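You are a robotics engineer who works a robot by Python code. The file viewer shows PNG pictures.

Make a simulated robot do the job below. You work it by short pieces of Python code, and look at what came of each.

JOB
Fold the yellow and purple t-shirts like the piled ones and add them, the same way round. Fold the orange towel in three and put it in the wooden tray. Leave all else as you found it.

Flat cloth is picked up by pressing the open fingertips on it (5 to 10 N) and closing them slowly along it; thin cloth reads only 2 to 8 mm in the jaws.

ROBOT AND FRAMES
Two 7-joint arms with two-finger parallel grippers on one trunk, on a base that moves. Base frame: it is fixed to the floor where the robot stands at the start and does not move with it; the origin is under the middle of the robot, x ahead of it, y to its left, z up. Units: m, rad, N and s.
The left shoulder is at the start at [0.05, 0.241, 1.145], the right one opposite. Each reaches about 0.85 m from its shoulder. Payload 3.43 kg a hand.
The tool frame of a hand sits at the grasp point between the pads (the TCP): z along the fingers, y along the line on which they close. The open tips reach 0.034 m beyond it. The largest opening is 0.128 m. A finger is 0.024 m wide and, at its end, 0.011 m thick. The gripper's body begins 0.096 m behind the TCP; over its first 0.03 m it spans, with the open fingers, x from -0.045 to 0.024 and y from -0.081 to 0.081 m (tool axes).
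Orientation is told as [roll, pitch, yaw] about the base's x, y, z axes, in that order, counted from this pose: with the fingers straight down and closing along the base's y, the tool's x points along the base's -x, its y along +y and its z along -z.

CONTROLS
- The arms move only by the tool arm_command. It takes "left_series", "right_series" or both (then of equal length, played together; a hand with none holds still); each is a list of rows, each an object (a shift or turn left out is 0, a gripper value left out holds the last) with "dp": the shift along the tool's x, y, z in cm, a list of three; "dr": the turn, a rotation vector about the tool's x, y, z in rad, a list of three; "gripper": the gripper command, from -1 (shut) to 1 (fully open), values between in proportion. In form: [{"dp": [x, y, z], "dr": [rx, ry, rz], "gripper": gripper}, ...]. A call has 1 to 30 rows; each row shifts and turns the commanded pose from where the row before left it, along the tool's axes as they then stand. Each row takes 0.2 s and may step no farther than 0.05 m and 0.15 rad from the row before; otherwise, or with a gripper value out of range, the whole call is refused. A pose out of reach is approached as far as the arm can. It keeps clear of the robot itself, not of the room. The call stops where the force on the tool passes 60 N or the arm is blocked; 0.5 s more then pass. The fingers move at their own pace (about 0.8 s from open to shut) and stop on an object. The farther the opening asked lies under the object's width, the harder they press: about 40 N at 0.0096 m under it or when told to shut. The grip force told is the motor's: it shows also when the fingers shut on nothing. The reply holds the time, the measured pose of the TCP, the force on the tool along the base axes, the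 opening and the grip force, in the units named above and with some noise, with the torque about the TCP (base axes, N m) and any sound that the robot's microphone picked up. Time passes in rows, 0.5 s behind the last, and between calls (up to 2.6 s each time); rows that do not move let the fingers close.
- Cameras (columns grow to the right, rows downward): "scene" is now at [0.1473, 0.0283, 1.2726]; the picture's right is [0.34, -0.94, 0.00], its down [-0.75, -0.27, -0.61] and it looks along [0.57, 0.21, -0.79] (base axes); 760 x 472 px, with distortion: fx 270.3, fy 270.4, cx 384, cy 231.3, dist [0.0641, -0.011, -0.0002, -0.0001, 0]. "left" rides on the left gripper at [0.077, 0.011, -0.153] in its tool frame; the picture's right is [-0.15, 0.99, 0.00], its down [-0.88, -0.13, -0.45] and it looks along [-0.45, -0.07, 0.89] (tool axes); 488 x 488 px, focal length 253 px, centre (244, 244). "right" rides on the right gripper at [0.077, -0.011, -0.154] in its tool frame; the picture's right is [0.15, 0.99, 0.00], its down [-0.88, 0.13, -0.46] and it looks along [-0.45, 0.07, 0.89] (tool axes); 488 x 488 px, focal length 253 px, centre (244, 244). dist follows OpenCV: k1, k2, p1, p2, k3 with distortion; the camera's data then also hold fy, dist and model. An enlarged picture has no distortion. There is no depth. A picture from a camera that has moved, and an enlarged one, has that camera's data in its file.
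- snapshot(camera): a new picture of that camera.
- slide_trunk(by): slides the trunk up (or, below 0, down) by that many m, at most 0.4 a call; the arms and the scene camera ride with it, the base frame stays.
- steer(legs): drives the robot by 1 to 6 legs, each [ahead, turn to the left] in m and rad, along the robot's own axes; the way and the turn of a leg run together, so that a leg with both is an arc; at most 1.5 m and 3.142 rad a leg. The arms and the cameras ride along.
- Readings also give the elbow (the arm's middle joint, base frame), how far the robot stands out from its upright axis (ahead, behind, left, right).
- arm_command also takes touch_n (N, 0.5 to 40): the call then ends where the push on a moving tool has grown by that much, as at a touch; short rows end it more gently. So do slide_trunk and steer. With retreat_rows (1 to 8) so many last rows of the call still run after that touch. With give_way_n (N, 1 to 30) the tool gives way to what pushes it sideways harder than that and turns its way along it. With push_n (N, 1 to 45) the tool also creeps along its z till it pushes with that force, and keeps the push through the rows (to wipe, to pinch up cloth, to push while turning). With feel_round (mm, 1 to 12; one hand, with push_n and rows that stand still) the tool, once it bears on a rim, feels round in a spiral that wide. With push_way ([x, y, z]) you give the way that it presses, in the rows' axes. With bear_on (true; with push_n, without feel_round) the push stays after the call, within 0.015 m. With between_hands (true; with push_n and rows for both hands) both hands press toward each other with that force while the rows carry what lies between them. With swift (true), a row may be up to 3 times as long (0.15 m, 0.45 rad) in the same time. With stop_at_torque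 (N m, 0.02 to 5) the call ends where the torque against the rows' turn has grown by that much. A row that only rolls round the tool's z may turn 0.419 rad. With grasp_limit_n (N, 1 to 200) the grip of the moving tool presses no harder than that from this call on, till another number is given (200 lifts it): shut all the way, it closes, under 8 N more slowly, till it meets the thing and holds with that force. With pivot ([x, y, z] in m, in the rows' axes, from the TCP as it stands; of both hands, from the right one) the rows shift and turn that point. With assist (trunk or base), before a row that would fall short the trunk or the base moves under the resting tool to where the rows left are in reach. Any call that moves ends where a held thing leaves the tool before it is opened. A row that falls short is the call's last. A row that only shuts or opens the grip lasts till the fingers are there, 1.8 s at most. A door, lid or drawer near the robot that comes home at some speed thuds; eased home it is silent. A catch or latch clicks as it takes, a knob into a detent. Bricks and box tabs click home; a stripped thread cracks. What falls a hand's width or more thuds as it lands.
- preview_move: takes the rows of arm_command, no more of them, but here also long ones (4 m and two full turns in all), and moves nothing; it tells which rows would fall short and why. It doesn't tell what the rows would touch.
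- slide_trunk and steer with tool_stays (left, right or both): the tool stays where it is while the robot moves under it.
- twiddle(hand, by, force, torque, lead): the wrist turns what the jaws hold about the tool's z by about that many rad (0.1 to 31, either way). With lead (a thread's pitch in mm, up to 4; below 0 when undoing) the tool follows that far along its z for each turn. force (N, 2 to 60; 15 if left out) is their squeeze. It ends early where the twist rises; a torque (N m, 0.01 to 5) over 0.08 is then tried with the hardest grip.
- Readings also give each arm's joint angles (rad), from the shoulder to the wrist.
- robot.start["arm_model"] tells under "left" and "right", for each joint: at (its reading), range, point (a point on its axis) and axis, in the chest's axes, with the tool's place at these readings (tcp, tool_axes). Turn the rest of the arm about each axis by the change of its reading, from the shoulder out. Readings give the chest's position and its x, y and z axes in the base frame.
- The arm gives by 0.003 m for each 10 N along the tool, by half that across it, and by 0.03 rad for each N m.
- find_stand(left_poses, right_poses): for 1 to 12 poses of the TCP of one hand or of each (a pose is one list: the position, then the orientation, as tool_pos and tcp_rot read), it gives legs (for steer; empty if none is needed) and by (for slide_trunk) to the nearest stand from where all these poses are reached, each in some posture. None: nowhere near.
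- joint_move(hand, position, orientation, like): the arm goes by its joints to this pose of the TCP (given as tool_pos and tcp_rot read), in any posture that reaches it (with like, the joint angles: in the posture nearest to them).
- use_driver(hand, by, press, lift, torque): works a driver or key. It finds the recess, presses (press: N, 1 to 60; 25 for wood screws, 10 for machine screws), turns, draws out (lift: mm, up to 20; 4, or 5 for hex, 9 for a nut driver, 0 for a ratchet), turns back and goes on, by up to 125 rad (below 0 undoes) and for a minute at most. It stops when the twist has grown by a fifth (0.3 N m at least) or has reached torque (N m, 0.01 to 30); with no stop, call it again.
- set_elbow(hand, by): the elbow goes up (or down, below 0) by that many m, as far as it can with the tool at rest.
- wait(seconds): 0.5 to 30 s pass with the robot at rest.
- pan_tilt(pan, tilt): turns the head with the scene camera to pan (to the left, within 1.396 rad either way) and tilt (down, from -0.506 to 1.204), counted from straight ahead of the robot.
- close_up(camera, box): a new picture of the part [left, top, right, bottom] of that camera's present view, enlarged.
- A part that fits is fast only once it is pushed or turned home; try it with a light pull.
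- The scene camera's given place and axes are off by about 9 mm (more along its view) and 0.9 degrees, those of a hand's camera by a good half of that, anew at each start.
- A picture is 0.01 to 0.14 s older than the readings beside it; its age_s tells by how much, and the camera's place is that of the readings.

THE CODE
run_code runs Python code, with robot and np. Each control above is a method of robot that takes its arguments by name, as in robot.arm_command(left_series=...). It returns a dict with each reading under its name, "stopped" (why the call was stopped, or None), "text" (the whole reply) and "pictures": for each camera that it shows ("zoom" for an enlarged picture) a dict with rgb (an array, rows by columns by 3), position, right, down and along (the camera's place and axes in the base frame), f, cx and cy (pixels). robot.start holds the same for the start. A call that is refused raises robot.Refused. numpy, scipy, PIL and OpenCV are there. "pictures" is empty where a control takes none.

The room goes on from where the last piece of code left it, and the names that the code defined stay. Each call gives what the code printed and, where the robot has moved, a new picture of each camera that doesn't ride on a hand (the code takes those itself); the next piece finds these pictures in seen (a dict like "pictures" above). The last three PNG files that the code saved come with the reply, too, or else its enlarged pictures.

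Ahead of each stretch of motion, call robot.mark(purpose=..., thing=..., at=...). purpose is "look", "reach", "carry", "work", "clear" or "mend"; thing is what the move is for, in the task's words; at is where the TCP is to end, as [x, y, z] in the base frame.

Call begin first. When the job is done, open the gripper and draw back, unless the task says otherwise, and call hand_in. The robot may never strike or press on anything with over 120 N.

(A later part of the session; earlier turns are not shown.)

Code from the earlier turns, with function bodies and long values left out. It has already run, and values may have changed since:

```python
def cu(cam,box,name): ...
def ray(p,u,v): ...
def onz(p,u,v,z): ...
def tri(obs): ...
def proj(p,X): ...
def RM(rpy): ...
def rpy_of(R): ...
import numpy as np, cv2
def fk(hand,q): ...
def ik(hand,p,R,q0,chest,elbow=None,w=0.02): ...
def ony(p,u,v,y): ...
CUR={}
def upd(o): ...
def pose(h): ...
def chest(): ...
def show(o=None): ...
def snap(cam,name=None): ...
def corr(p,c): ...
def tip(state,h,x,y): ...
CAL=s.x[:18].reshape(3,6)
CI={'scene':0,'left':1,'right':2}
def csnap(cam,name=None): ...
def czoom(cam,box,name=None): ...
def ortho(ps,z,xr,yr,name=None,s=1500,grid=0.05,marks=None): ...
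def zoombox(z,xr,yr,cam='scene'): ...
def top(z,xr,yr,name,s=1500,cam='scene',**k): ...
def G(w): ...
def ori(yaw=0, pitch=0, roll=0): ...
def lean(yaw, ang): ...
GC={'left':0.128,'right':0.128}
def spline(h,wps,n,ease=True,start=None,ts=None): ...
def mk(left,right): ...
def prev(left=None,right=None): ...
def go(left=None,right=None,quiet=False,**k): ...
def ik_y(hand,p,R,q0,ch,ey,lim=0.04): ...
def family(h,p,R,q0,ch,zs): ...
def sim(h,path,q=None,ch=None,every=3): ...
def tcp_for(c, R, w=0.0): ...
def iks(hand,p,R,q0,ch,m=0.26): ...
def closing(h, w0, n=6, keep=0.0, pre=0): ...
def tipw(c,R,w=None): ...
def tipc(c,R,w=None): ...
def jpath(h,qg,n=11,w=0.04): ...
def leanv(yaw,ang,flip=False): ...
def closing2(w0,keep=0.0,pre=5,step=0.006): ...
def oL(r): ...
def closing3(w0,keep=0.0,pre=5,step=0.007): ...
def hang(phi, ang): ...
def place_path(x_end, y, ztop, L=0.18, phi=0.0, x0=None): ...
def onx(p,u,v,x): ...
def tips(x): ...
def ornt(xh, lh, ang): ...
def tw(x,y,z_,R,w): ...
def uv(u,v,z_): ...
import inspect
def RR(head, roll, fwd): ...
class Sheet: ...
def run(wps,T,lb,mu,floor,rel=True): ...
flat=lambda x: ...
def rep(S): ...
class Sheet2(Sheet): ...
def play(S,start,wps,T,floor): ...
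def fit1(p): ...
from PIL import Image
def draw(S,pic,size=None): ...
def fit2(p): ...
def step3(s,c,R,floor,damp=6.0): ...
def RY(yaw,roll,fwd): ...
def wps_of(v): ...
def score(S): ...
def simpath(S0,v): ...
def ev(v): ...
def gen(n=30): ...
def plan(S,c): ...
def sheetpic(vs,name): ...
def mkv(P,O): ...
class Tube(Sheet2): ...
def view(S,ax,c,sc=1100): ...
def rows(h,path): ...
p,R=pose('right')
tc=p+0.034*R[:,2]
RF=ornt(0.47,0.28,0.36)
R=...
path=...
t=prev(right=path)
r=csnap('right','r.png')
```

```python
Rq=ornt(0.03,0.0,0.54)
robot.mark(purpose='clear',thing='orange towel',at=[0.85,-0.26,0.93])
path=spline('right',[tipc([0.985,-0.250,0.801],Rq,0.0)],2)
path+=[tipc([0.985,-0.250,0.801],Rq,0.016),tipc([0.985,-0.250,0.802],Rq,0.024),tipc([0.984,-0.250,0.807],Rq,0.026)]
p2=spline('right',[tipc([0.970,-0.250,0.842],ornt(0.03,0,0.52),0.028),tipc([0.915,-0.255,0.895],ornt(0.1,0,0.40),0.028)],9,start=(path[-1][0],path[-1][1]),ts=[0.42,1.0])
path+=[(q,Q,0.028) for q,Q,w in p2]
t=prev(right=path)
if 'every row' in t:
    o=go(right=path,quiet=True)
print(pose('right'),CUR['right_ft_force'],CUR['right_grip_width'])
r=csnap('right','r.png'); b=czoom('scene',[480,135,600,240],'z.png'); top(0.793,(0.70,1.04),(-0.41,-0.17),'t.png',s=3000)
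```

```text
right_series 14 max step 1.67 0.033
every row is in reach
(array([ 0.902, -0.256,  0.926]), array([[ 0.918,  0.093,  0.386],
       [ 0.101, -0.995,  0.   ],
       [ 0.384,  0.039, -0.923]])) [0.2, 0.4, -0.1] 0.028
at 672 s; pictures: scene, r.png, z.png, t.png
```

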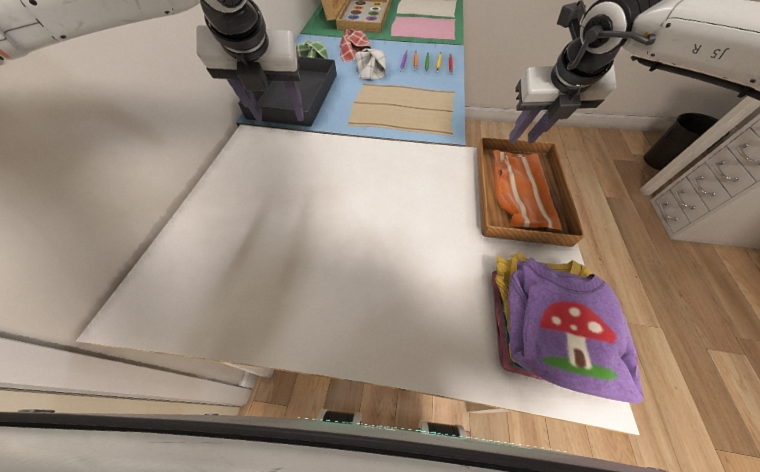

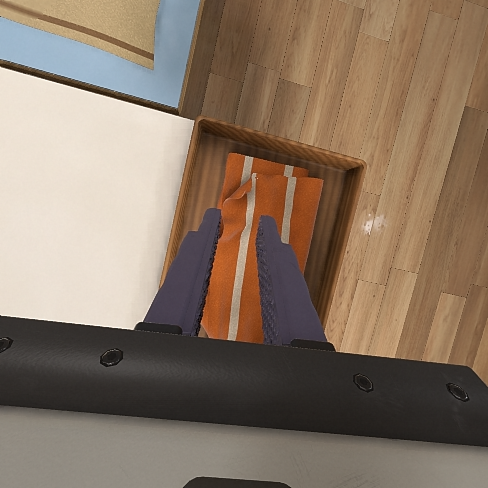

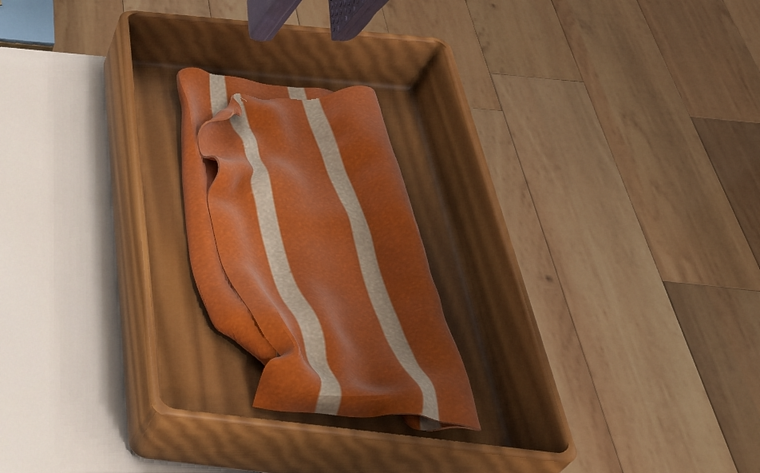

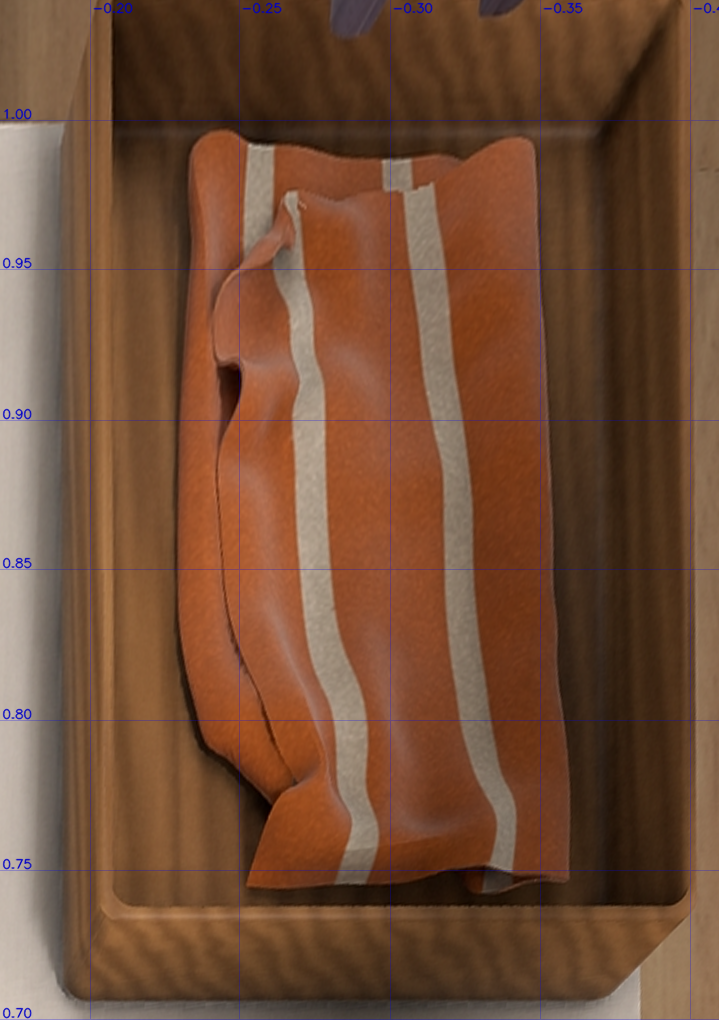

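```python
print(robot.start['pictures'].keys(), {k:v for k,v in robot.start['pictures']['scene'].items() if k!='rgb'})
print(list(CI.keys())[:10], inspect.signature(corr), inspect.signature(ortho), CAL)
Image.fromarray(robot.start['pictures']['scene']['rgb']).resize((1520,944),Image.LANCZOS).save('s0.png')
a=czoom('right',[190,125,370,345],'z1.png')
```

```text
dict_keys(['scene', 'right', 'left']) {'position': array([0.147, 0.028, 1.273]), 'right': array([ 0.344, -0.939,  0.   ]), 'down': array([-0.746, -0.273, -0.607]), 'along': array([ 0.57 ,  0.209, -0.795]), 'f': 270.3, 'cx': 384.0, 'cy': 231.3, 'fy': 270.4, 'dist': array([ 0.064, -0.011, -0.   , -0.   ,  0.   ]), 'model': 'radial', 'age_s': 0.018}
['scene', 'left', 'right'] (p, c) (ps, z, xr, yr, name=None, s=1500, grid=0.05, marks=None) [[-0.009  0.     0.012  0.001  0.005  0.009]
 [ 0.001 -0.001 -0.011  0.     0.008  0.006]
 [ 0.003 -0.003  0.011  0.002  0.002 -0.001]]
at 672 s; pictures: s0.png, z1.png
```

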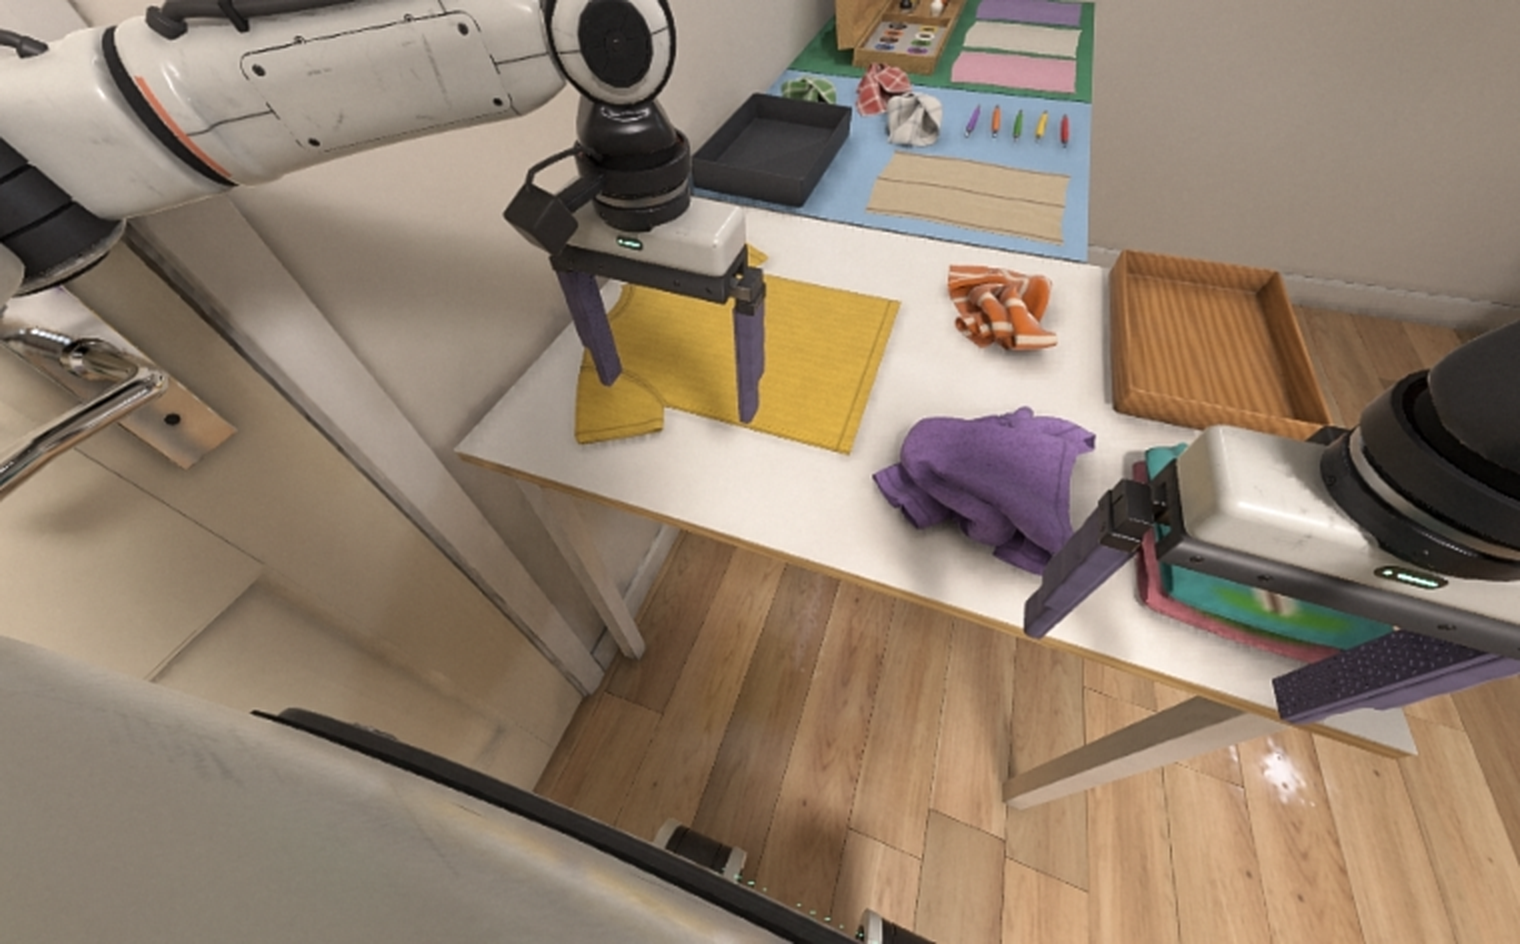

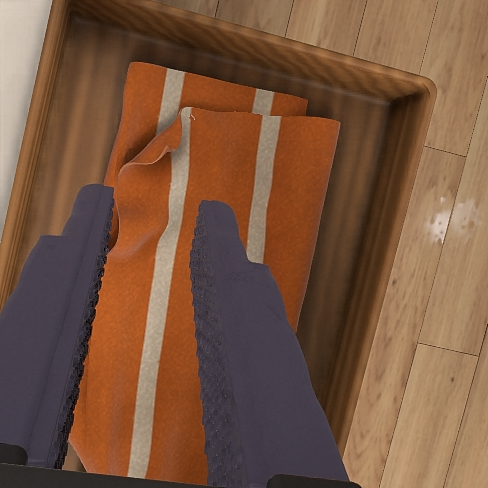

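```python
b=czoom('scene',[490,140,570,200],'z.png'); b2=czoom('scene',[500,192,572,238],'z2.png')
s0=corr(robot.start['pictures']['scene'],CAL[CI['scene']])
now=csnap('scene')
for nm,uv0 in (('far left',(1120/2,251/2)),('far right',(1278/2,269/2)),('near left',(1122/2,393/2))):
    print('tray start',nm,onz(s0,*uv0,0.812))
for nm,uv0 in (('far left',(482,138)),('far right',(553,143)),('near left',(487,226)),('near right',(583,236))):
    print('tray now',nm,onz(now,*uv0,0.812))
```

```text
tray start far left [ 1.003 -0.194  0.812]
tray start far right [ 1.015 -0.385  0.812]
tray start near left [ 0.703 -0.19   0.812]
tray now far left [ 1.016 -0.201  0.812]
tray now far right [ 1.017 -0.38   0.812]
tray now near left [ 0.721 -0.197  0.812]
tray now near right [ 0.723 -0.385  0.812]
at 672 s; pictures: z.png, z2.png
```

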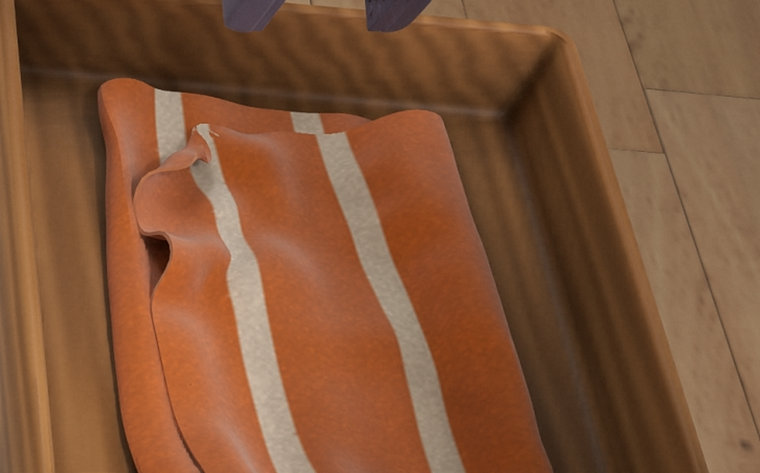

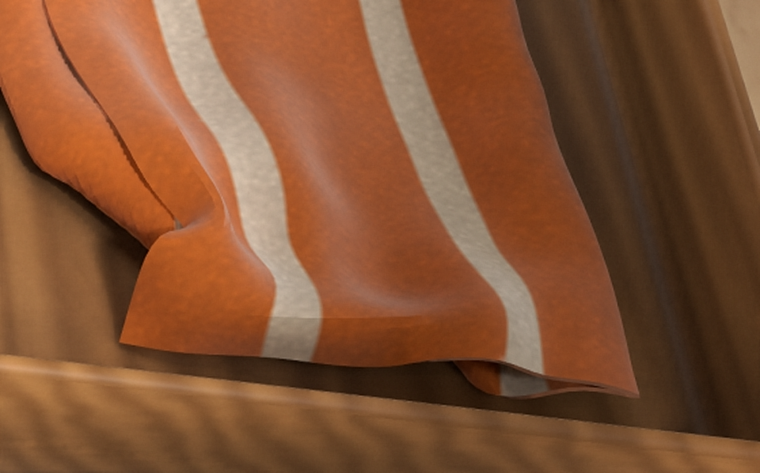

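```python
RC=ornt(0.05,-np.pi/2+0.4,0.09)
robot.mark(purpose='mend',thing='orange towel',at=(np.array([0.818,-0.2435,0.789])-0.034*RC[:,2]).round(3).tolist())
path=spline('right',[tipc([0.838,-0.246,0.850],ornt(0.06,-0.5,0.16),0.033),tipc([0.818,-0.2435,0.812],RC,0.033)],10)
t=prev(right=path)
if 'every row' in t:
    o=go(right=path,quiet=True)
print(pose('right'),CUR['right_ft_force'],CUR['right_grip_width'])
r=csnap('right','r.png'); a=czoom('right',[170,150,350,330],'z1.png'); b=czoom('scene',[485,170,575,240],'z.png')
```

```text
right_series 10 max step 1.49 0.05
every row is in reach
(array([ 0.817, -0.239,  0.846]), array([[ 0.998,  0.05 ,  0.035],
       [ 0.053, -0.995, -0.085],
       [ 0.031,  0.087, -0.996]])) [-0.2, -0.4, 0.8] 0.031
at 674 s; pictures: scene, r.png, z1.png, z.png
```

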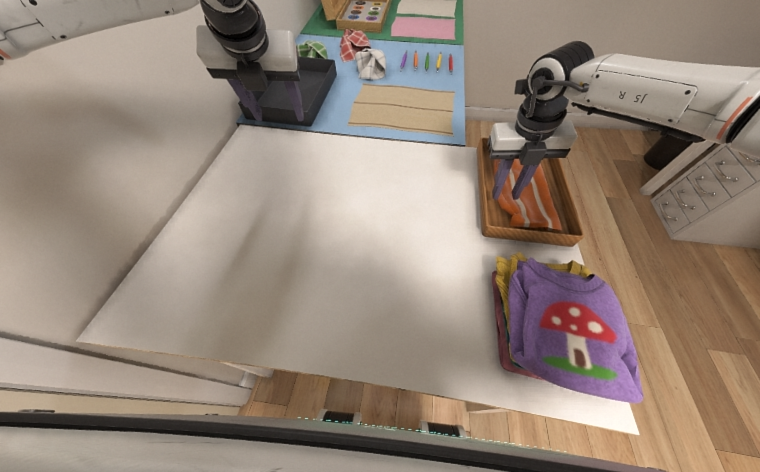

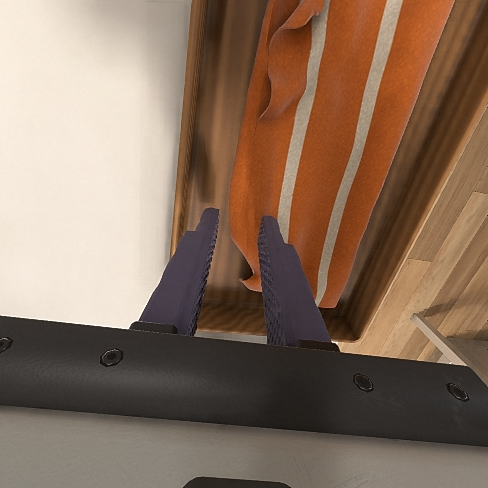

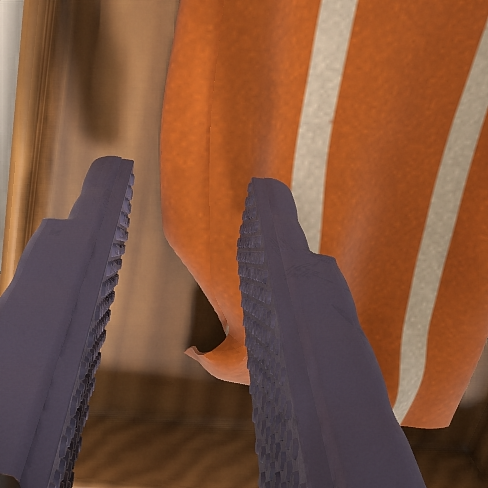

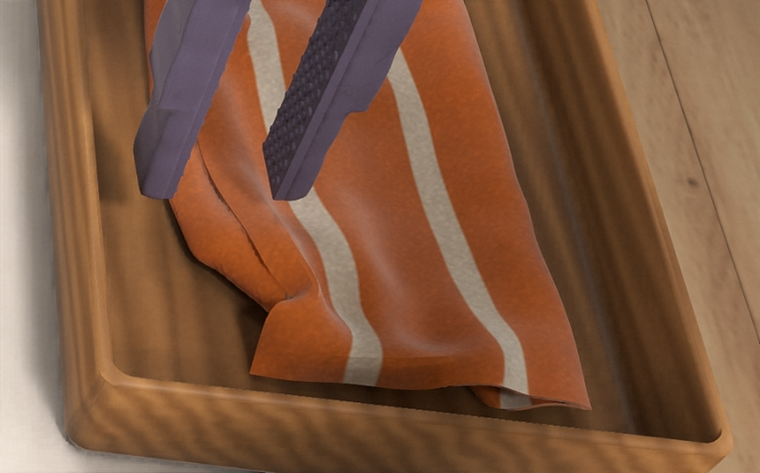

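```python
print(onz(r,230,200,0.794),onz(r,232,240,0.794),onz(r,248,200,0.797))
path=spline('right',[tipc([0.818,-0.2445,0.801],RC,0.033)],3)
o=go(right=path,quiet=True)
R=pose('right')[1]
rr=closing2(0.033,-0.2,pre=5)+[{'gripper':-1.0}]
o=robot.arm_command(right_series=rr,push_n=6.5,push_way=(R.T@np.array([0,0,-1.0])).tolist()); GC['right']=0.0; upd(o)
print(pose('right'),CUR['right_ft_force'],CUR['right_grip_width'],CUR['right_gripper_force'])
b=czoom('scene',[480,160,585,240],'z0.png')
if 0.0008<CUR['right_grip_width']<0.013:
    robot.mark(purpose='mend',thing='orange towel',at=[0.816,-0.245,0.878])
    path=spline('right',[tipc([0.817,-0.247,0.845],RC,0.0)],6)
    o=go(right=path,quiet=True)
print(pose('right'),CUR['right_grip_width'],CUR['right_gripper_force'])
r=csnap('right','r.png'); b=czoom('scene',[475,150,595,245],'z.png')
```

```text
[ 0.833 -0.233  0.794] [ 0.799 -0.241  0.794] [ 0.836 -0.247  0.797]
(array([ 0.818, -0.241,  0.822]), array([[ 0.998,  0.047,  0.041],
       [ 0.051, -0.995, -0.085],
       [ 0.037,  0.087, -0.996]])) [-0.4, -0.6, 5.6] 0.0067 7.0
(array([ 0.816, -0.243,  0.875]), array([[ 0.998,  0.049,  0.028],
       [ 0.051, -0.996, -0.076],
       [ 0.024,  0.077, -0.997]])) 0.0025 40.1
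at 684 s; pictures: scene, z0.png, r.png, z.png
```

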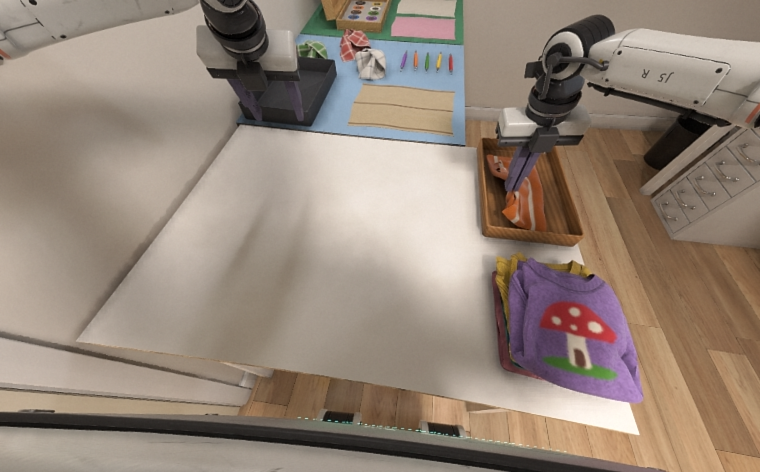

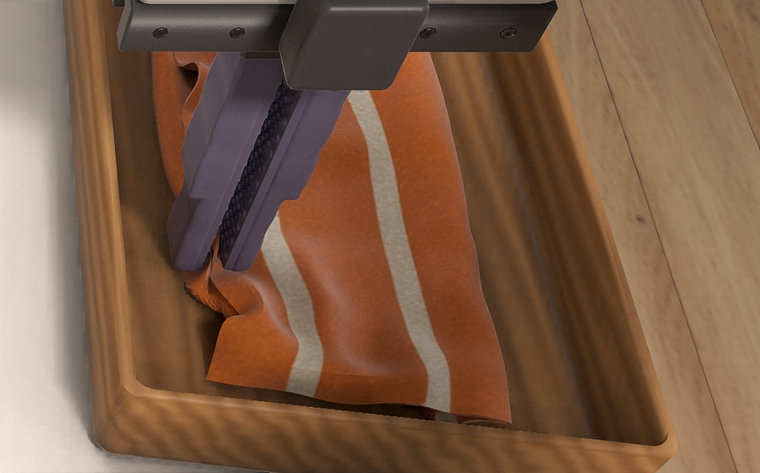

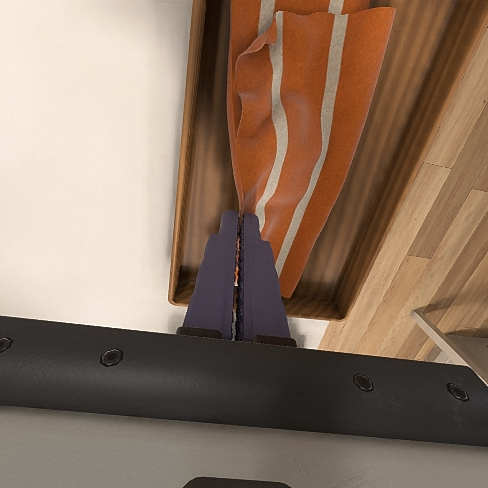

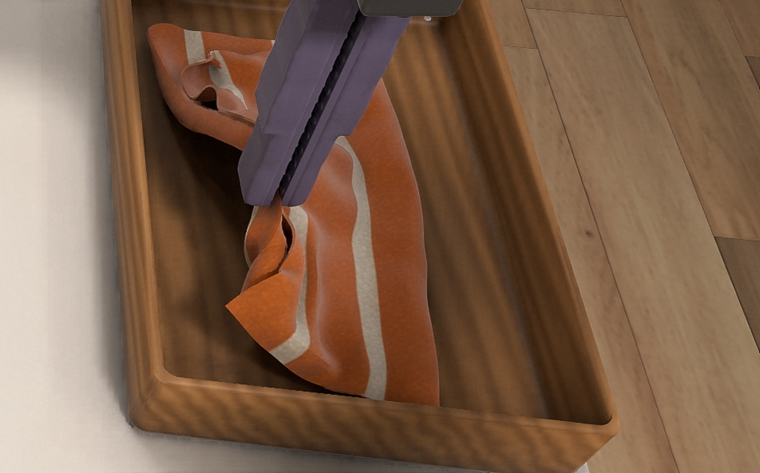

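```python
b=czoom('scene',[492,185,556,235],'z.png'); top(0.793,(0.70,1.04),(-0.41,-0.17),'t.png',s=3000)
```

```text
at 684 s; pictures: z.png, t.png
```

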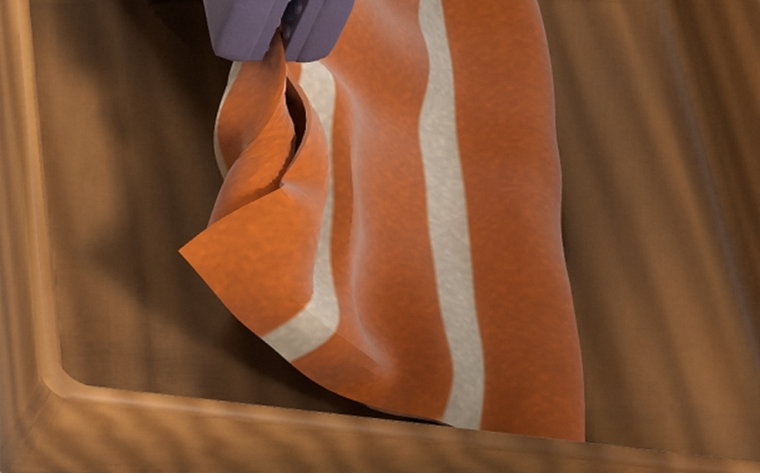

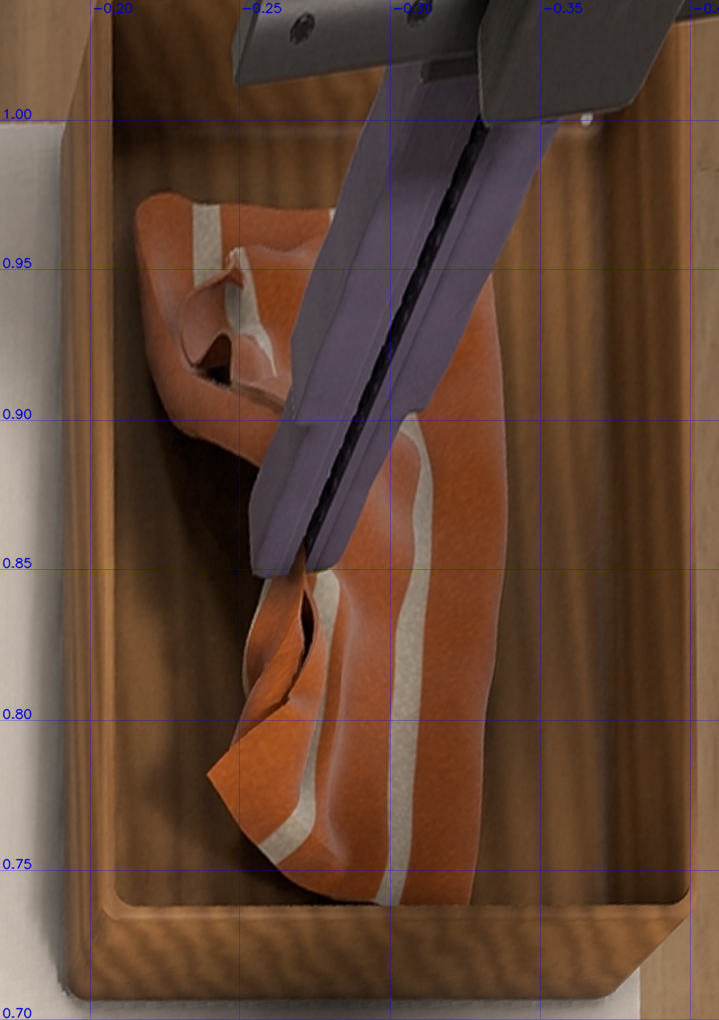

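```python
RD=ornt(0.03,-np.pi/2,0.30)
robot.mark(purpose='mend',thing='orange towel',at=(np.array([0.813,-0.236,0.802])-0.034*RD[:,2]).round(3).tolist())
path=spline('right',[tipc([0.815,-0.242,0.824],ornt(0.04,-np.pi/2+0.1,0.24),0.0),tipc([0.813,-0.236,0.802],RD,0.0)],8)
t=prev(right=path)
if 'every row' in t:
    o=go(right=path,quiet=True)
print(pose('right'),CUR['right_ft_force'],CUR['right_grip_width'])
r=csnap('right','r.png'); b=czoom('scene',[475,150,595,245],'z.png'); top(0.793,(0.70,1.04),(-0.41,-0.17),'t.png',s=3000)
```

```text
right_series 8 max step 0.94 0.038
every row is in reach
(array([ 0.814, -0.226,  0.835]), array([[ 1.   ,  0.03 ,  0.002],
       [ 0.03 , -0.954, -0.297],
       [-0.007,  0.297, -0.955]])) [-0.1, -0.4, 0.2] 0.0025
at 686 s; pictures: scene, r.png, z.png, t.png
```

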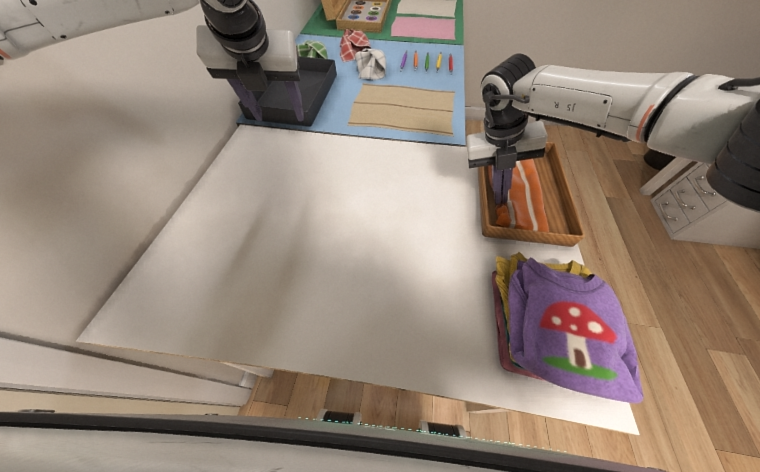

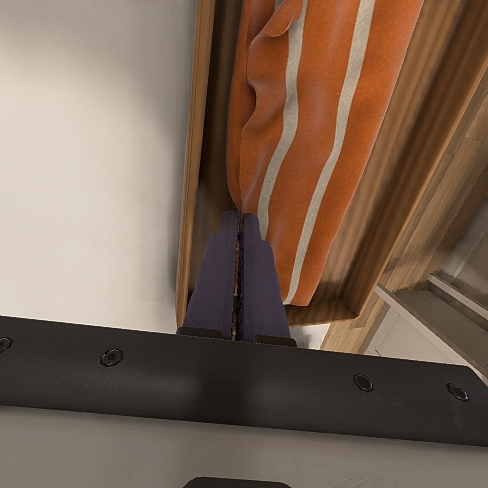

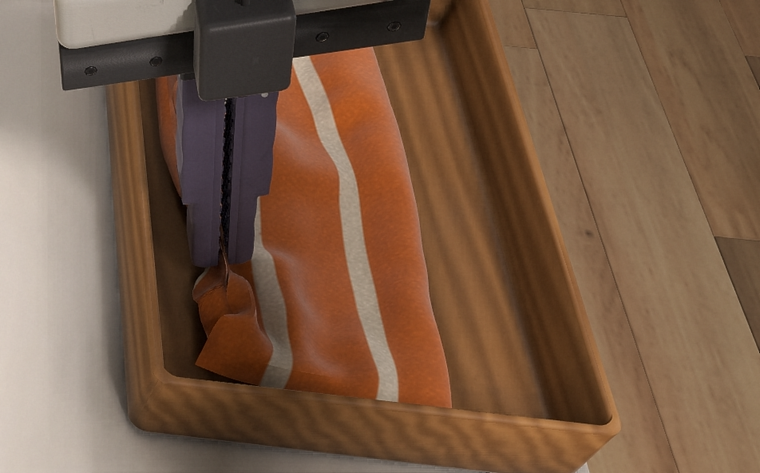

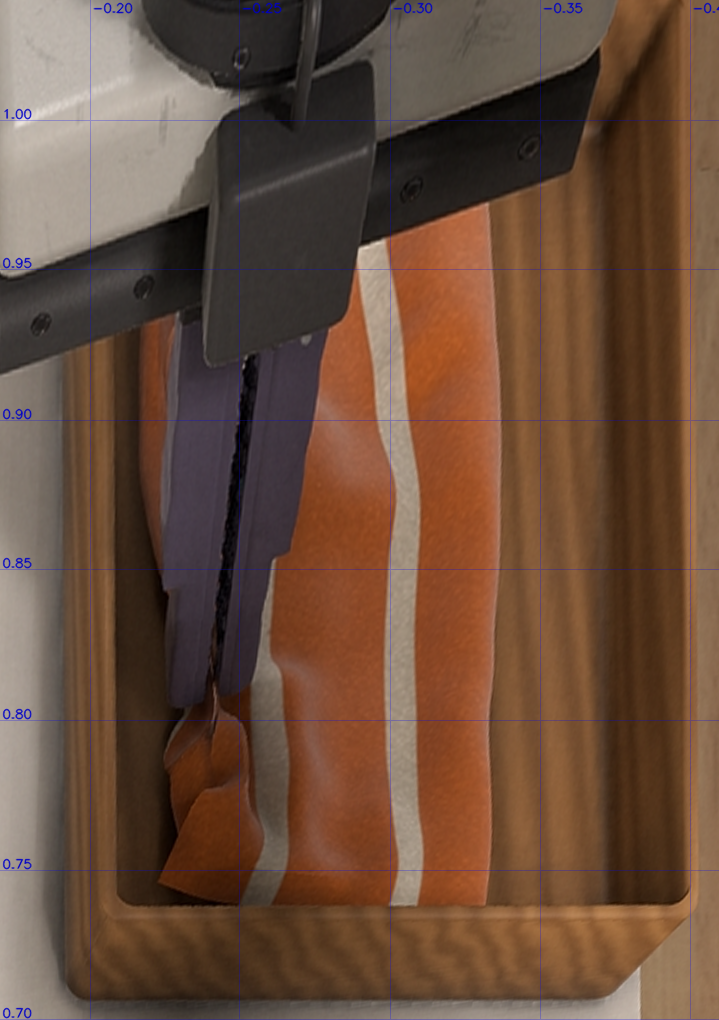

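```python
robot.mark(purpose='clear',thing='orange towel',at=[0.76,-0.15,0.97])
path=[tipc([0.813,-0.236,0.802],RD,0.012),tipc([0.813,-0.2355,0.803],RD,0.018),tipc([0.813,-0.235,0.806],RD,0.018)]
p2=spline('right',[tipc([0.813,-0.229,0.838],RD,0.02),tipc([0.795,-0.20,0.895],ornt(0.1,-1.2,0.22),0.035),tipc([0.755,-0.15,0.94],ornt(0.2,-0.5,0.15),0.05)],13,start=(path[-1][0],path[-1][1]),ts=[0.3,0.65,1.0])
path+=[(q,Q,float(np.interp(k,[0,3,12],[0.018,0.02,0.05]))) for k,(q,Q,w) in enumerate(p2)]
t=prev(right=path)
if 'every row' in t:
    o=go(right=path,quiet=True)
print(pose('right'),CUR['right_ft_force'],CUR['right_grip_width'],CUR['right_elbow'])
r=csnap('right','r.png'); b=czoom('scene',[475,135,595,245],'z.png'); top(0.793,(0.70,1.04),(-0.41,-0.17),'t.png',s=3000)
```

```text
right_series 16 max step 2.01 0.043
every row is in reach
(array([ 0.75 , -0.147,  0.974]), array([[ 0.973,  0.187,  0.132],
       [ 0.198, -0.977, -0.074],
       [ 0.115,  0.098, -0.989]])) [-0.7, -0.2, -0.9] 0.0495 [0.564, -0.388, 1.211]
at 690 s; pictures: scene, r.png, z.png, t.png
```

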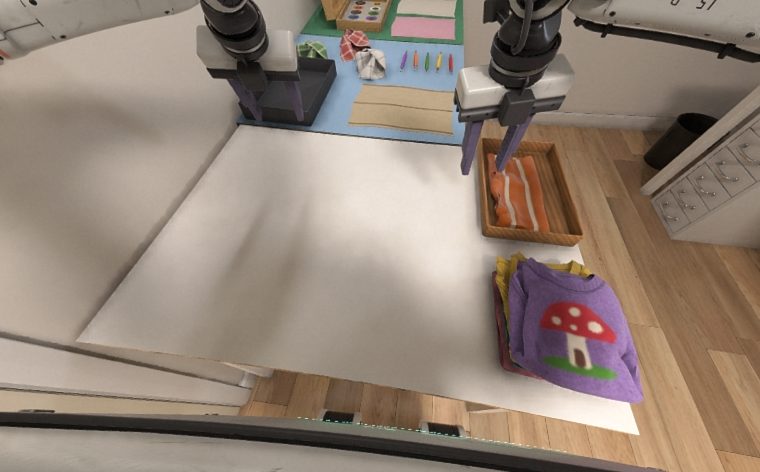

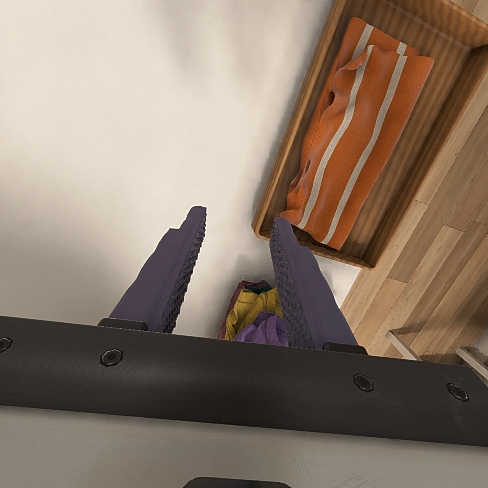

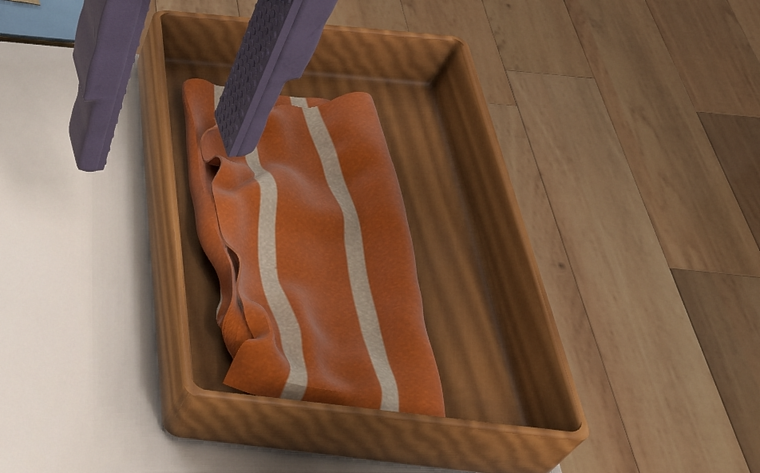

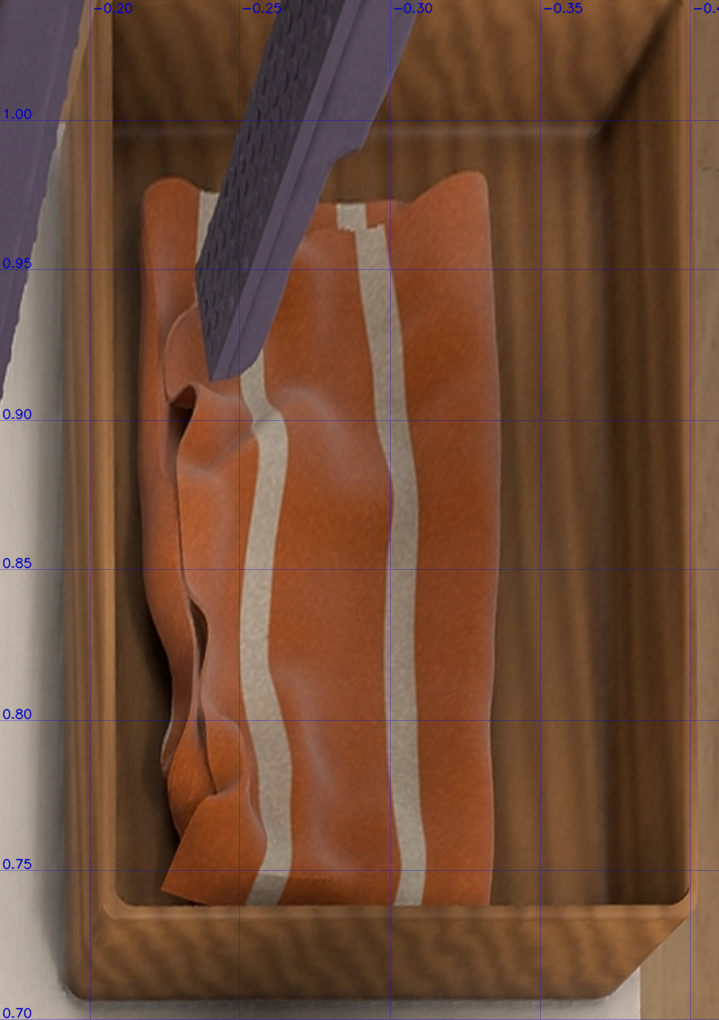

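```python
a=czoom('right',[265,115,385,235],'z1.png'); b=czoom('scene',[485,180,557,232],'z.png'); a3=czoom('right',[250,5,490,265],'z2.png')
```

```text
Traceback (most recent call last):
  File "code274", line 1, in <module>
    a=czoom('right',[265,115,385,235],'z1.png'); b=czoom('scene',[485,180,557,232],'z.png'); a3=czoom('right',[250,5,490,265],'z2.png')
                                                                                                ~~~~~^^^^^^^^^^^^^^^^^^^^^^^^^^^^^^^^^^
Refused: 490 is not a number from 0 to 488
at 690 s; pictures: z1.png, z.png
```

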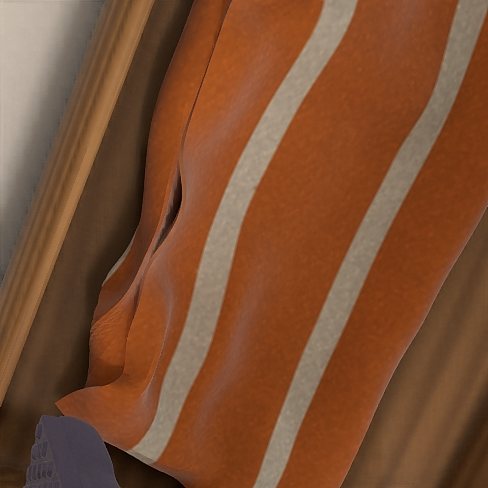

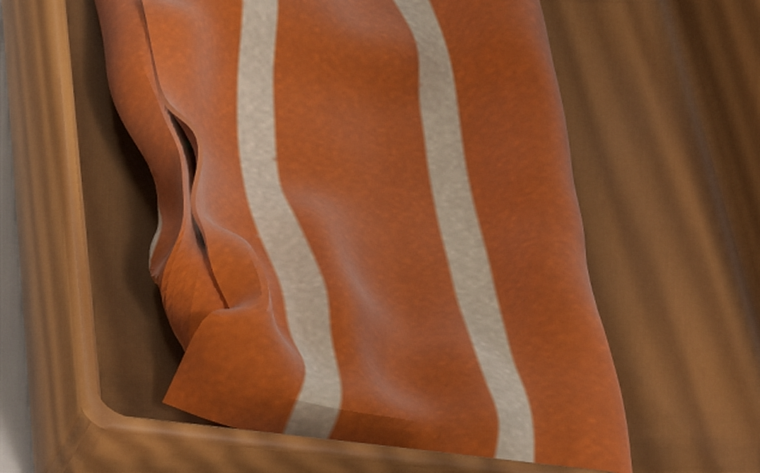

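```python
pts={'slit far':((180,168),(170,112)),'slit near':((160,245),(191,205)),'pucker':((124,372),(228,307)),'flap corner':((56,403),(164,400)),'stripe2 kink':((220,205),(246,190))}
for k,(u,v) in pts.items():
    X,e=tri([(a,*u),(b,*v)]); print(k,X,np.round(e[0],4))
czoom('scene',[470,235,670,415],'z.png'); czoom('right',[250,5,480,265],'z2.png'); czoom('right',[205,265,305,355],'z1.png')
```

```text
slit far [ 0.831 -0.23   0.802] 0.0001
slit near [ 0.809 -0.237  0.793] 0.0003
pucker [ 0.768 -0.239  0.802] 0.0001
flap corner [ 0.749 -0.226  0.787] 0.0002
stripe2 kink [ 0.827 -0.256  0.78 ] 0.0003
at 690 s; pictures: z.png, z2.png, z1.png
```

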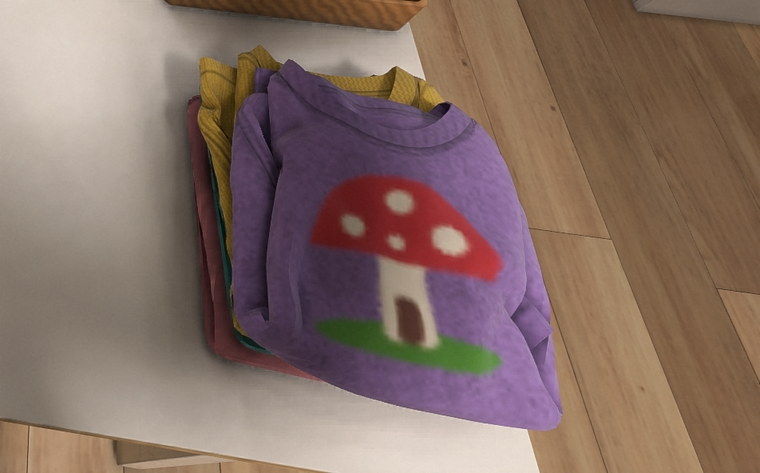

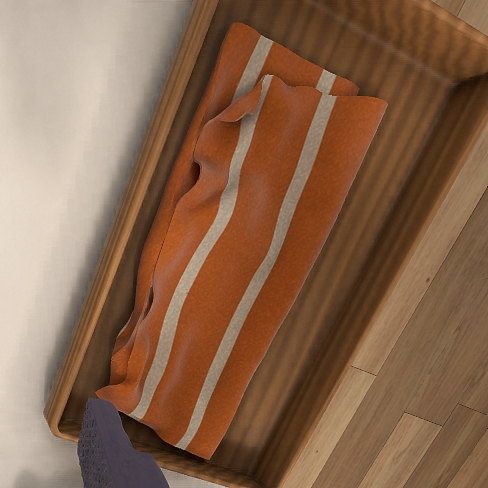

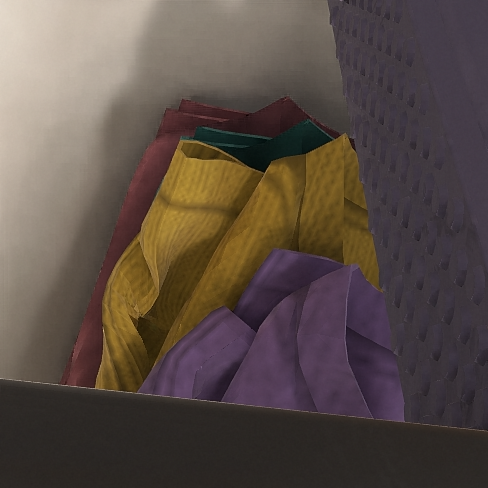

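```python
robot.mark(purpose='clear',thing='orange towel',at=[0.66,-0.06,1.05])
pr=spline('right',[(np.array([0.66,-0.06,1.05]),ornt(0.3,0.2,0.25),0.128)],9)
pL,RL=pose('left'); pl=[(pL,RL,float(w)) for w in np.linspace(0.08,0.128,9)]
t=prev(left=pl,right=pr)
if 'every row' in t:
    o=go(left=pl,right=pr,quiet=True)
print(pose('right')[0],pose('left')[0],CUR['right_grip_width'],CUR['left_grip_width'],CUR['left_elbow'],CUR['right_elbow'],CUR['left_ft_force'],CUR['right_ft_force'])
czoom('scene',[440,120,680,420],'z.png'); czoom('scene',[220,0,500,160],'z2.png')
```

```text
left_series 9 max step 0.0 0.0
right_series 9 max step 2.03 0.026
every row is in reach
[ 0.66 -0.06  1.05] [0.826 0.254 0.981] 0.128 0.1278 [0.484, 0.383, 1.19] [0.562, -0.369, 1.254] [1.5, 0.0, 1.0] [0.4, 0.1, -1.1]
at 692 s; pictures: scene, z.png, z2.png
```

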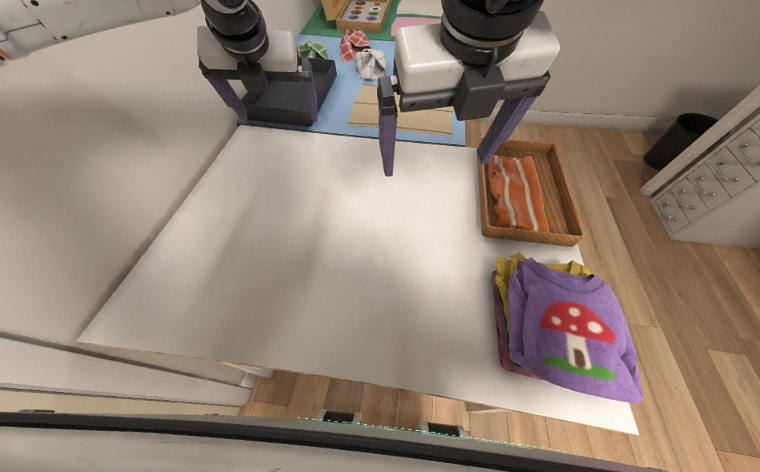

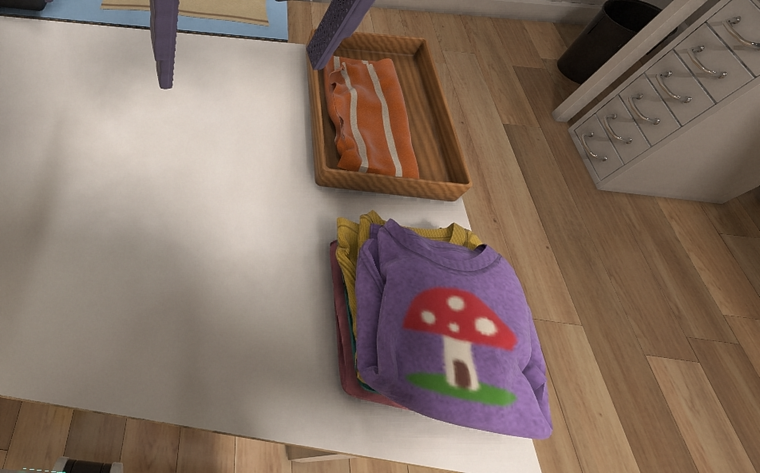

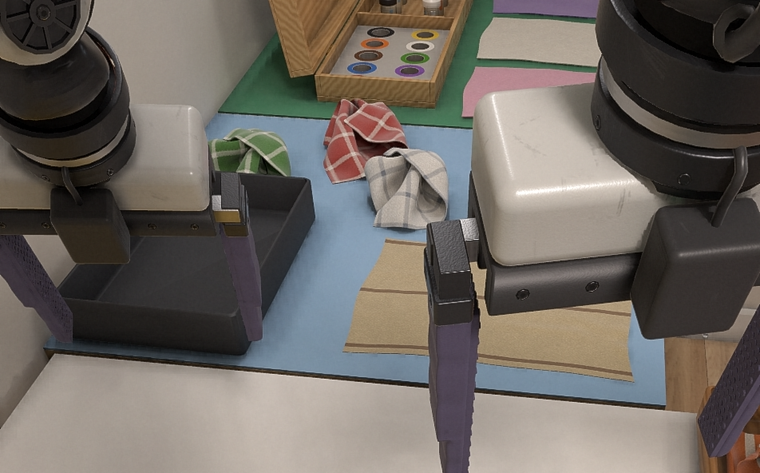

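Request:
hand_in()

```text
Handed in.
```

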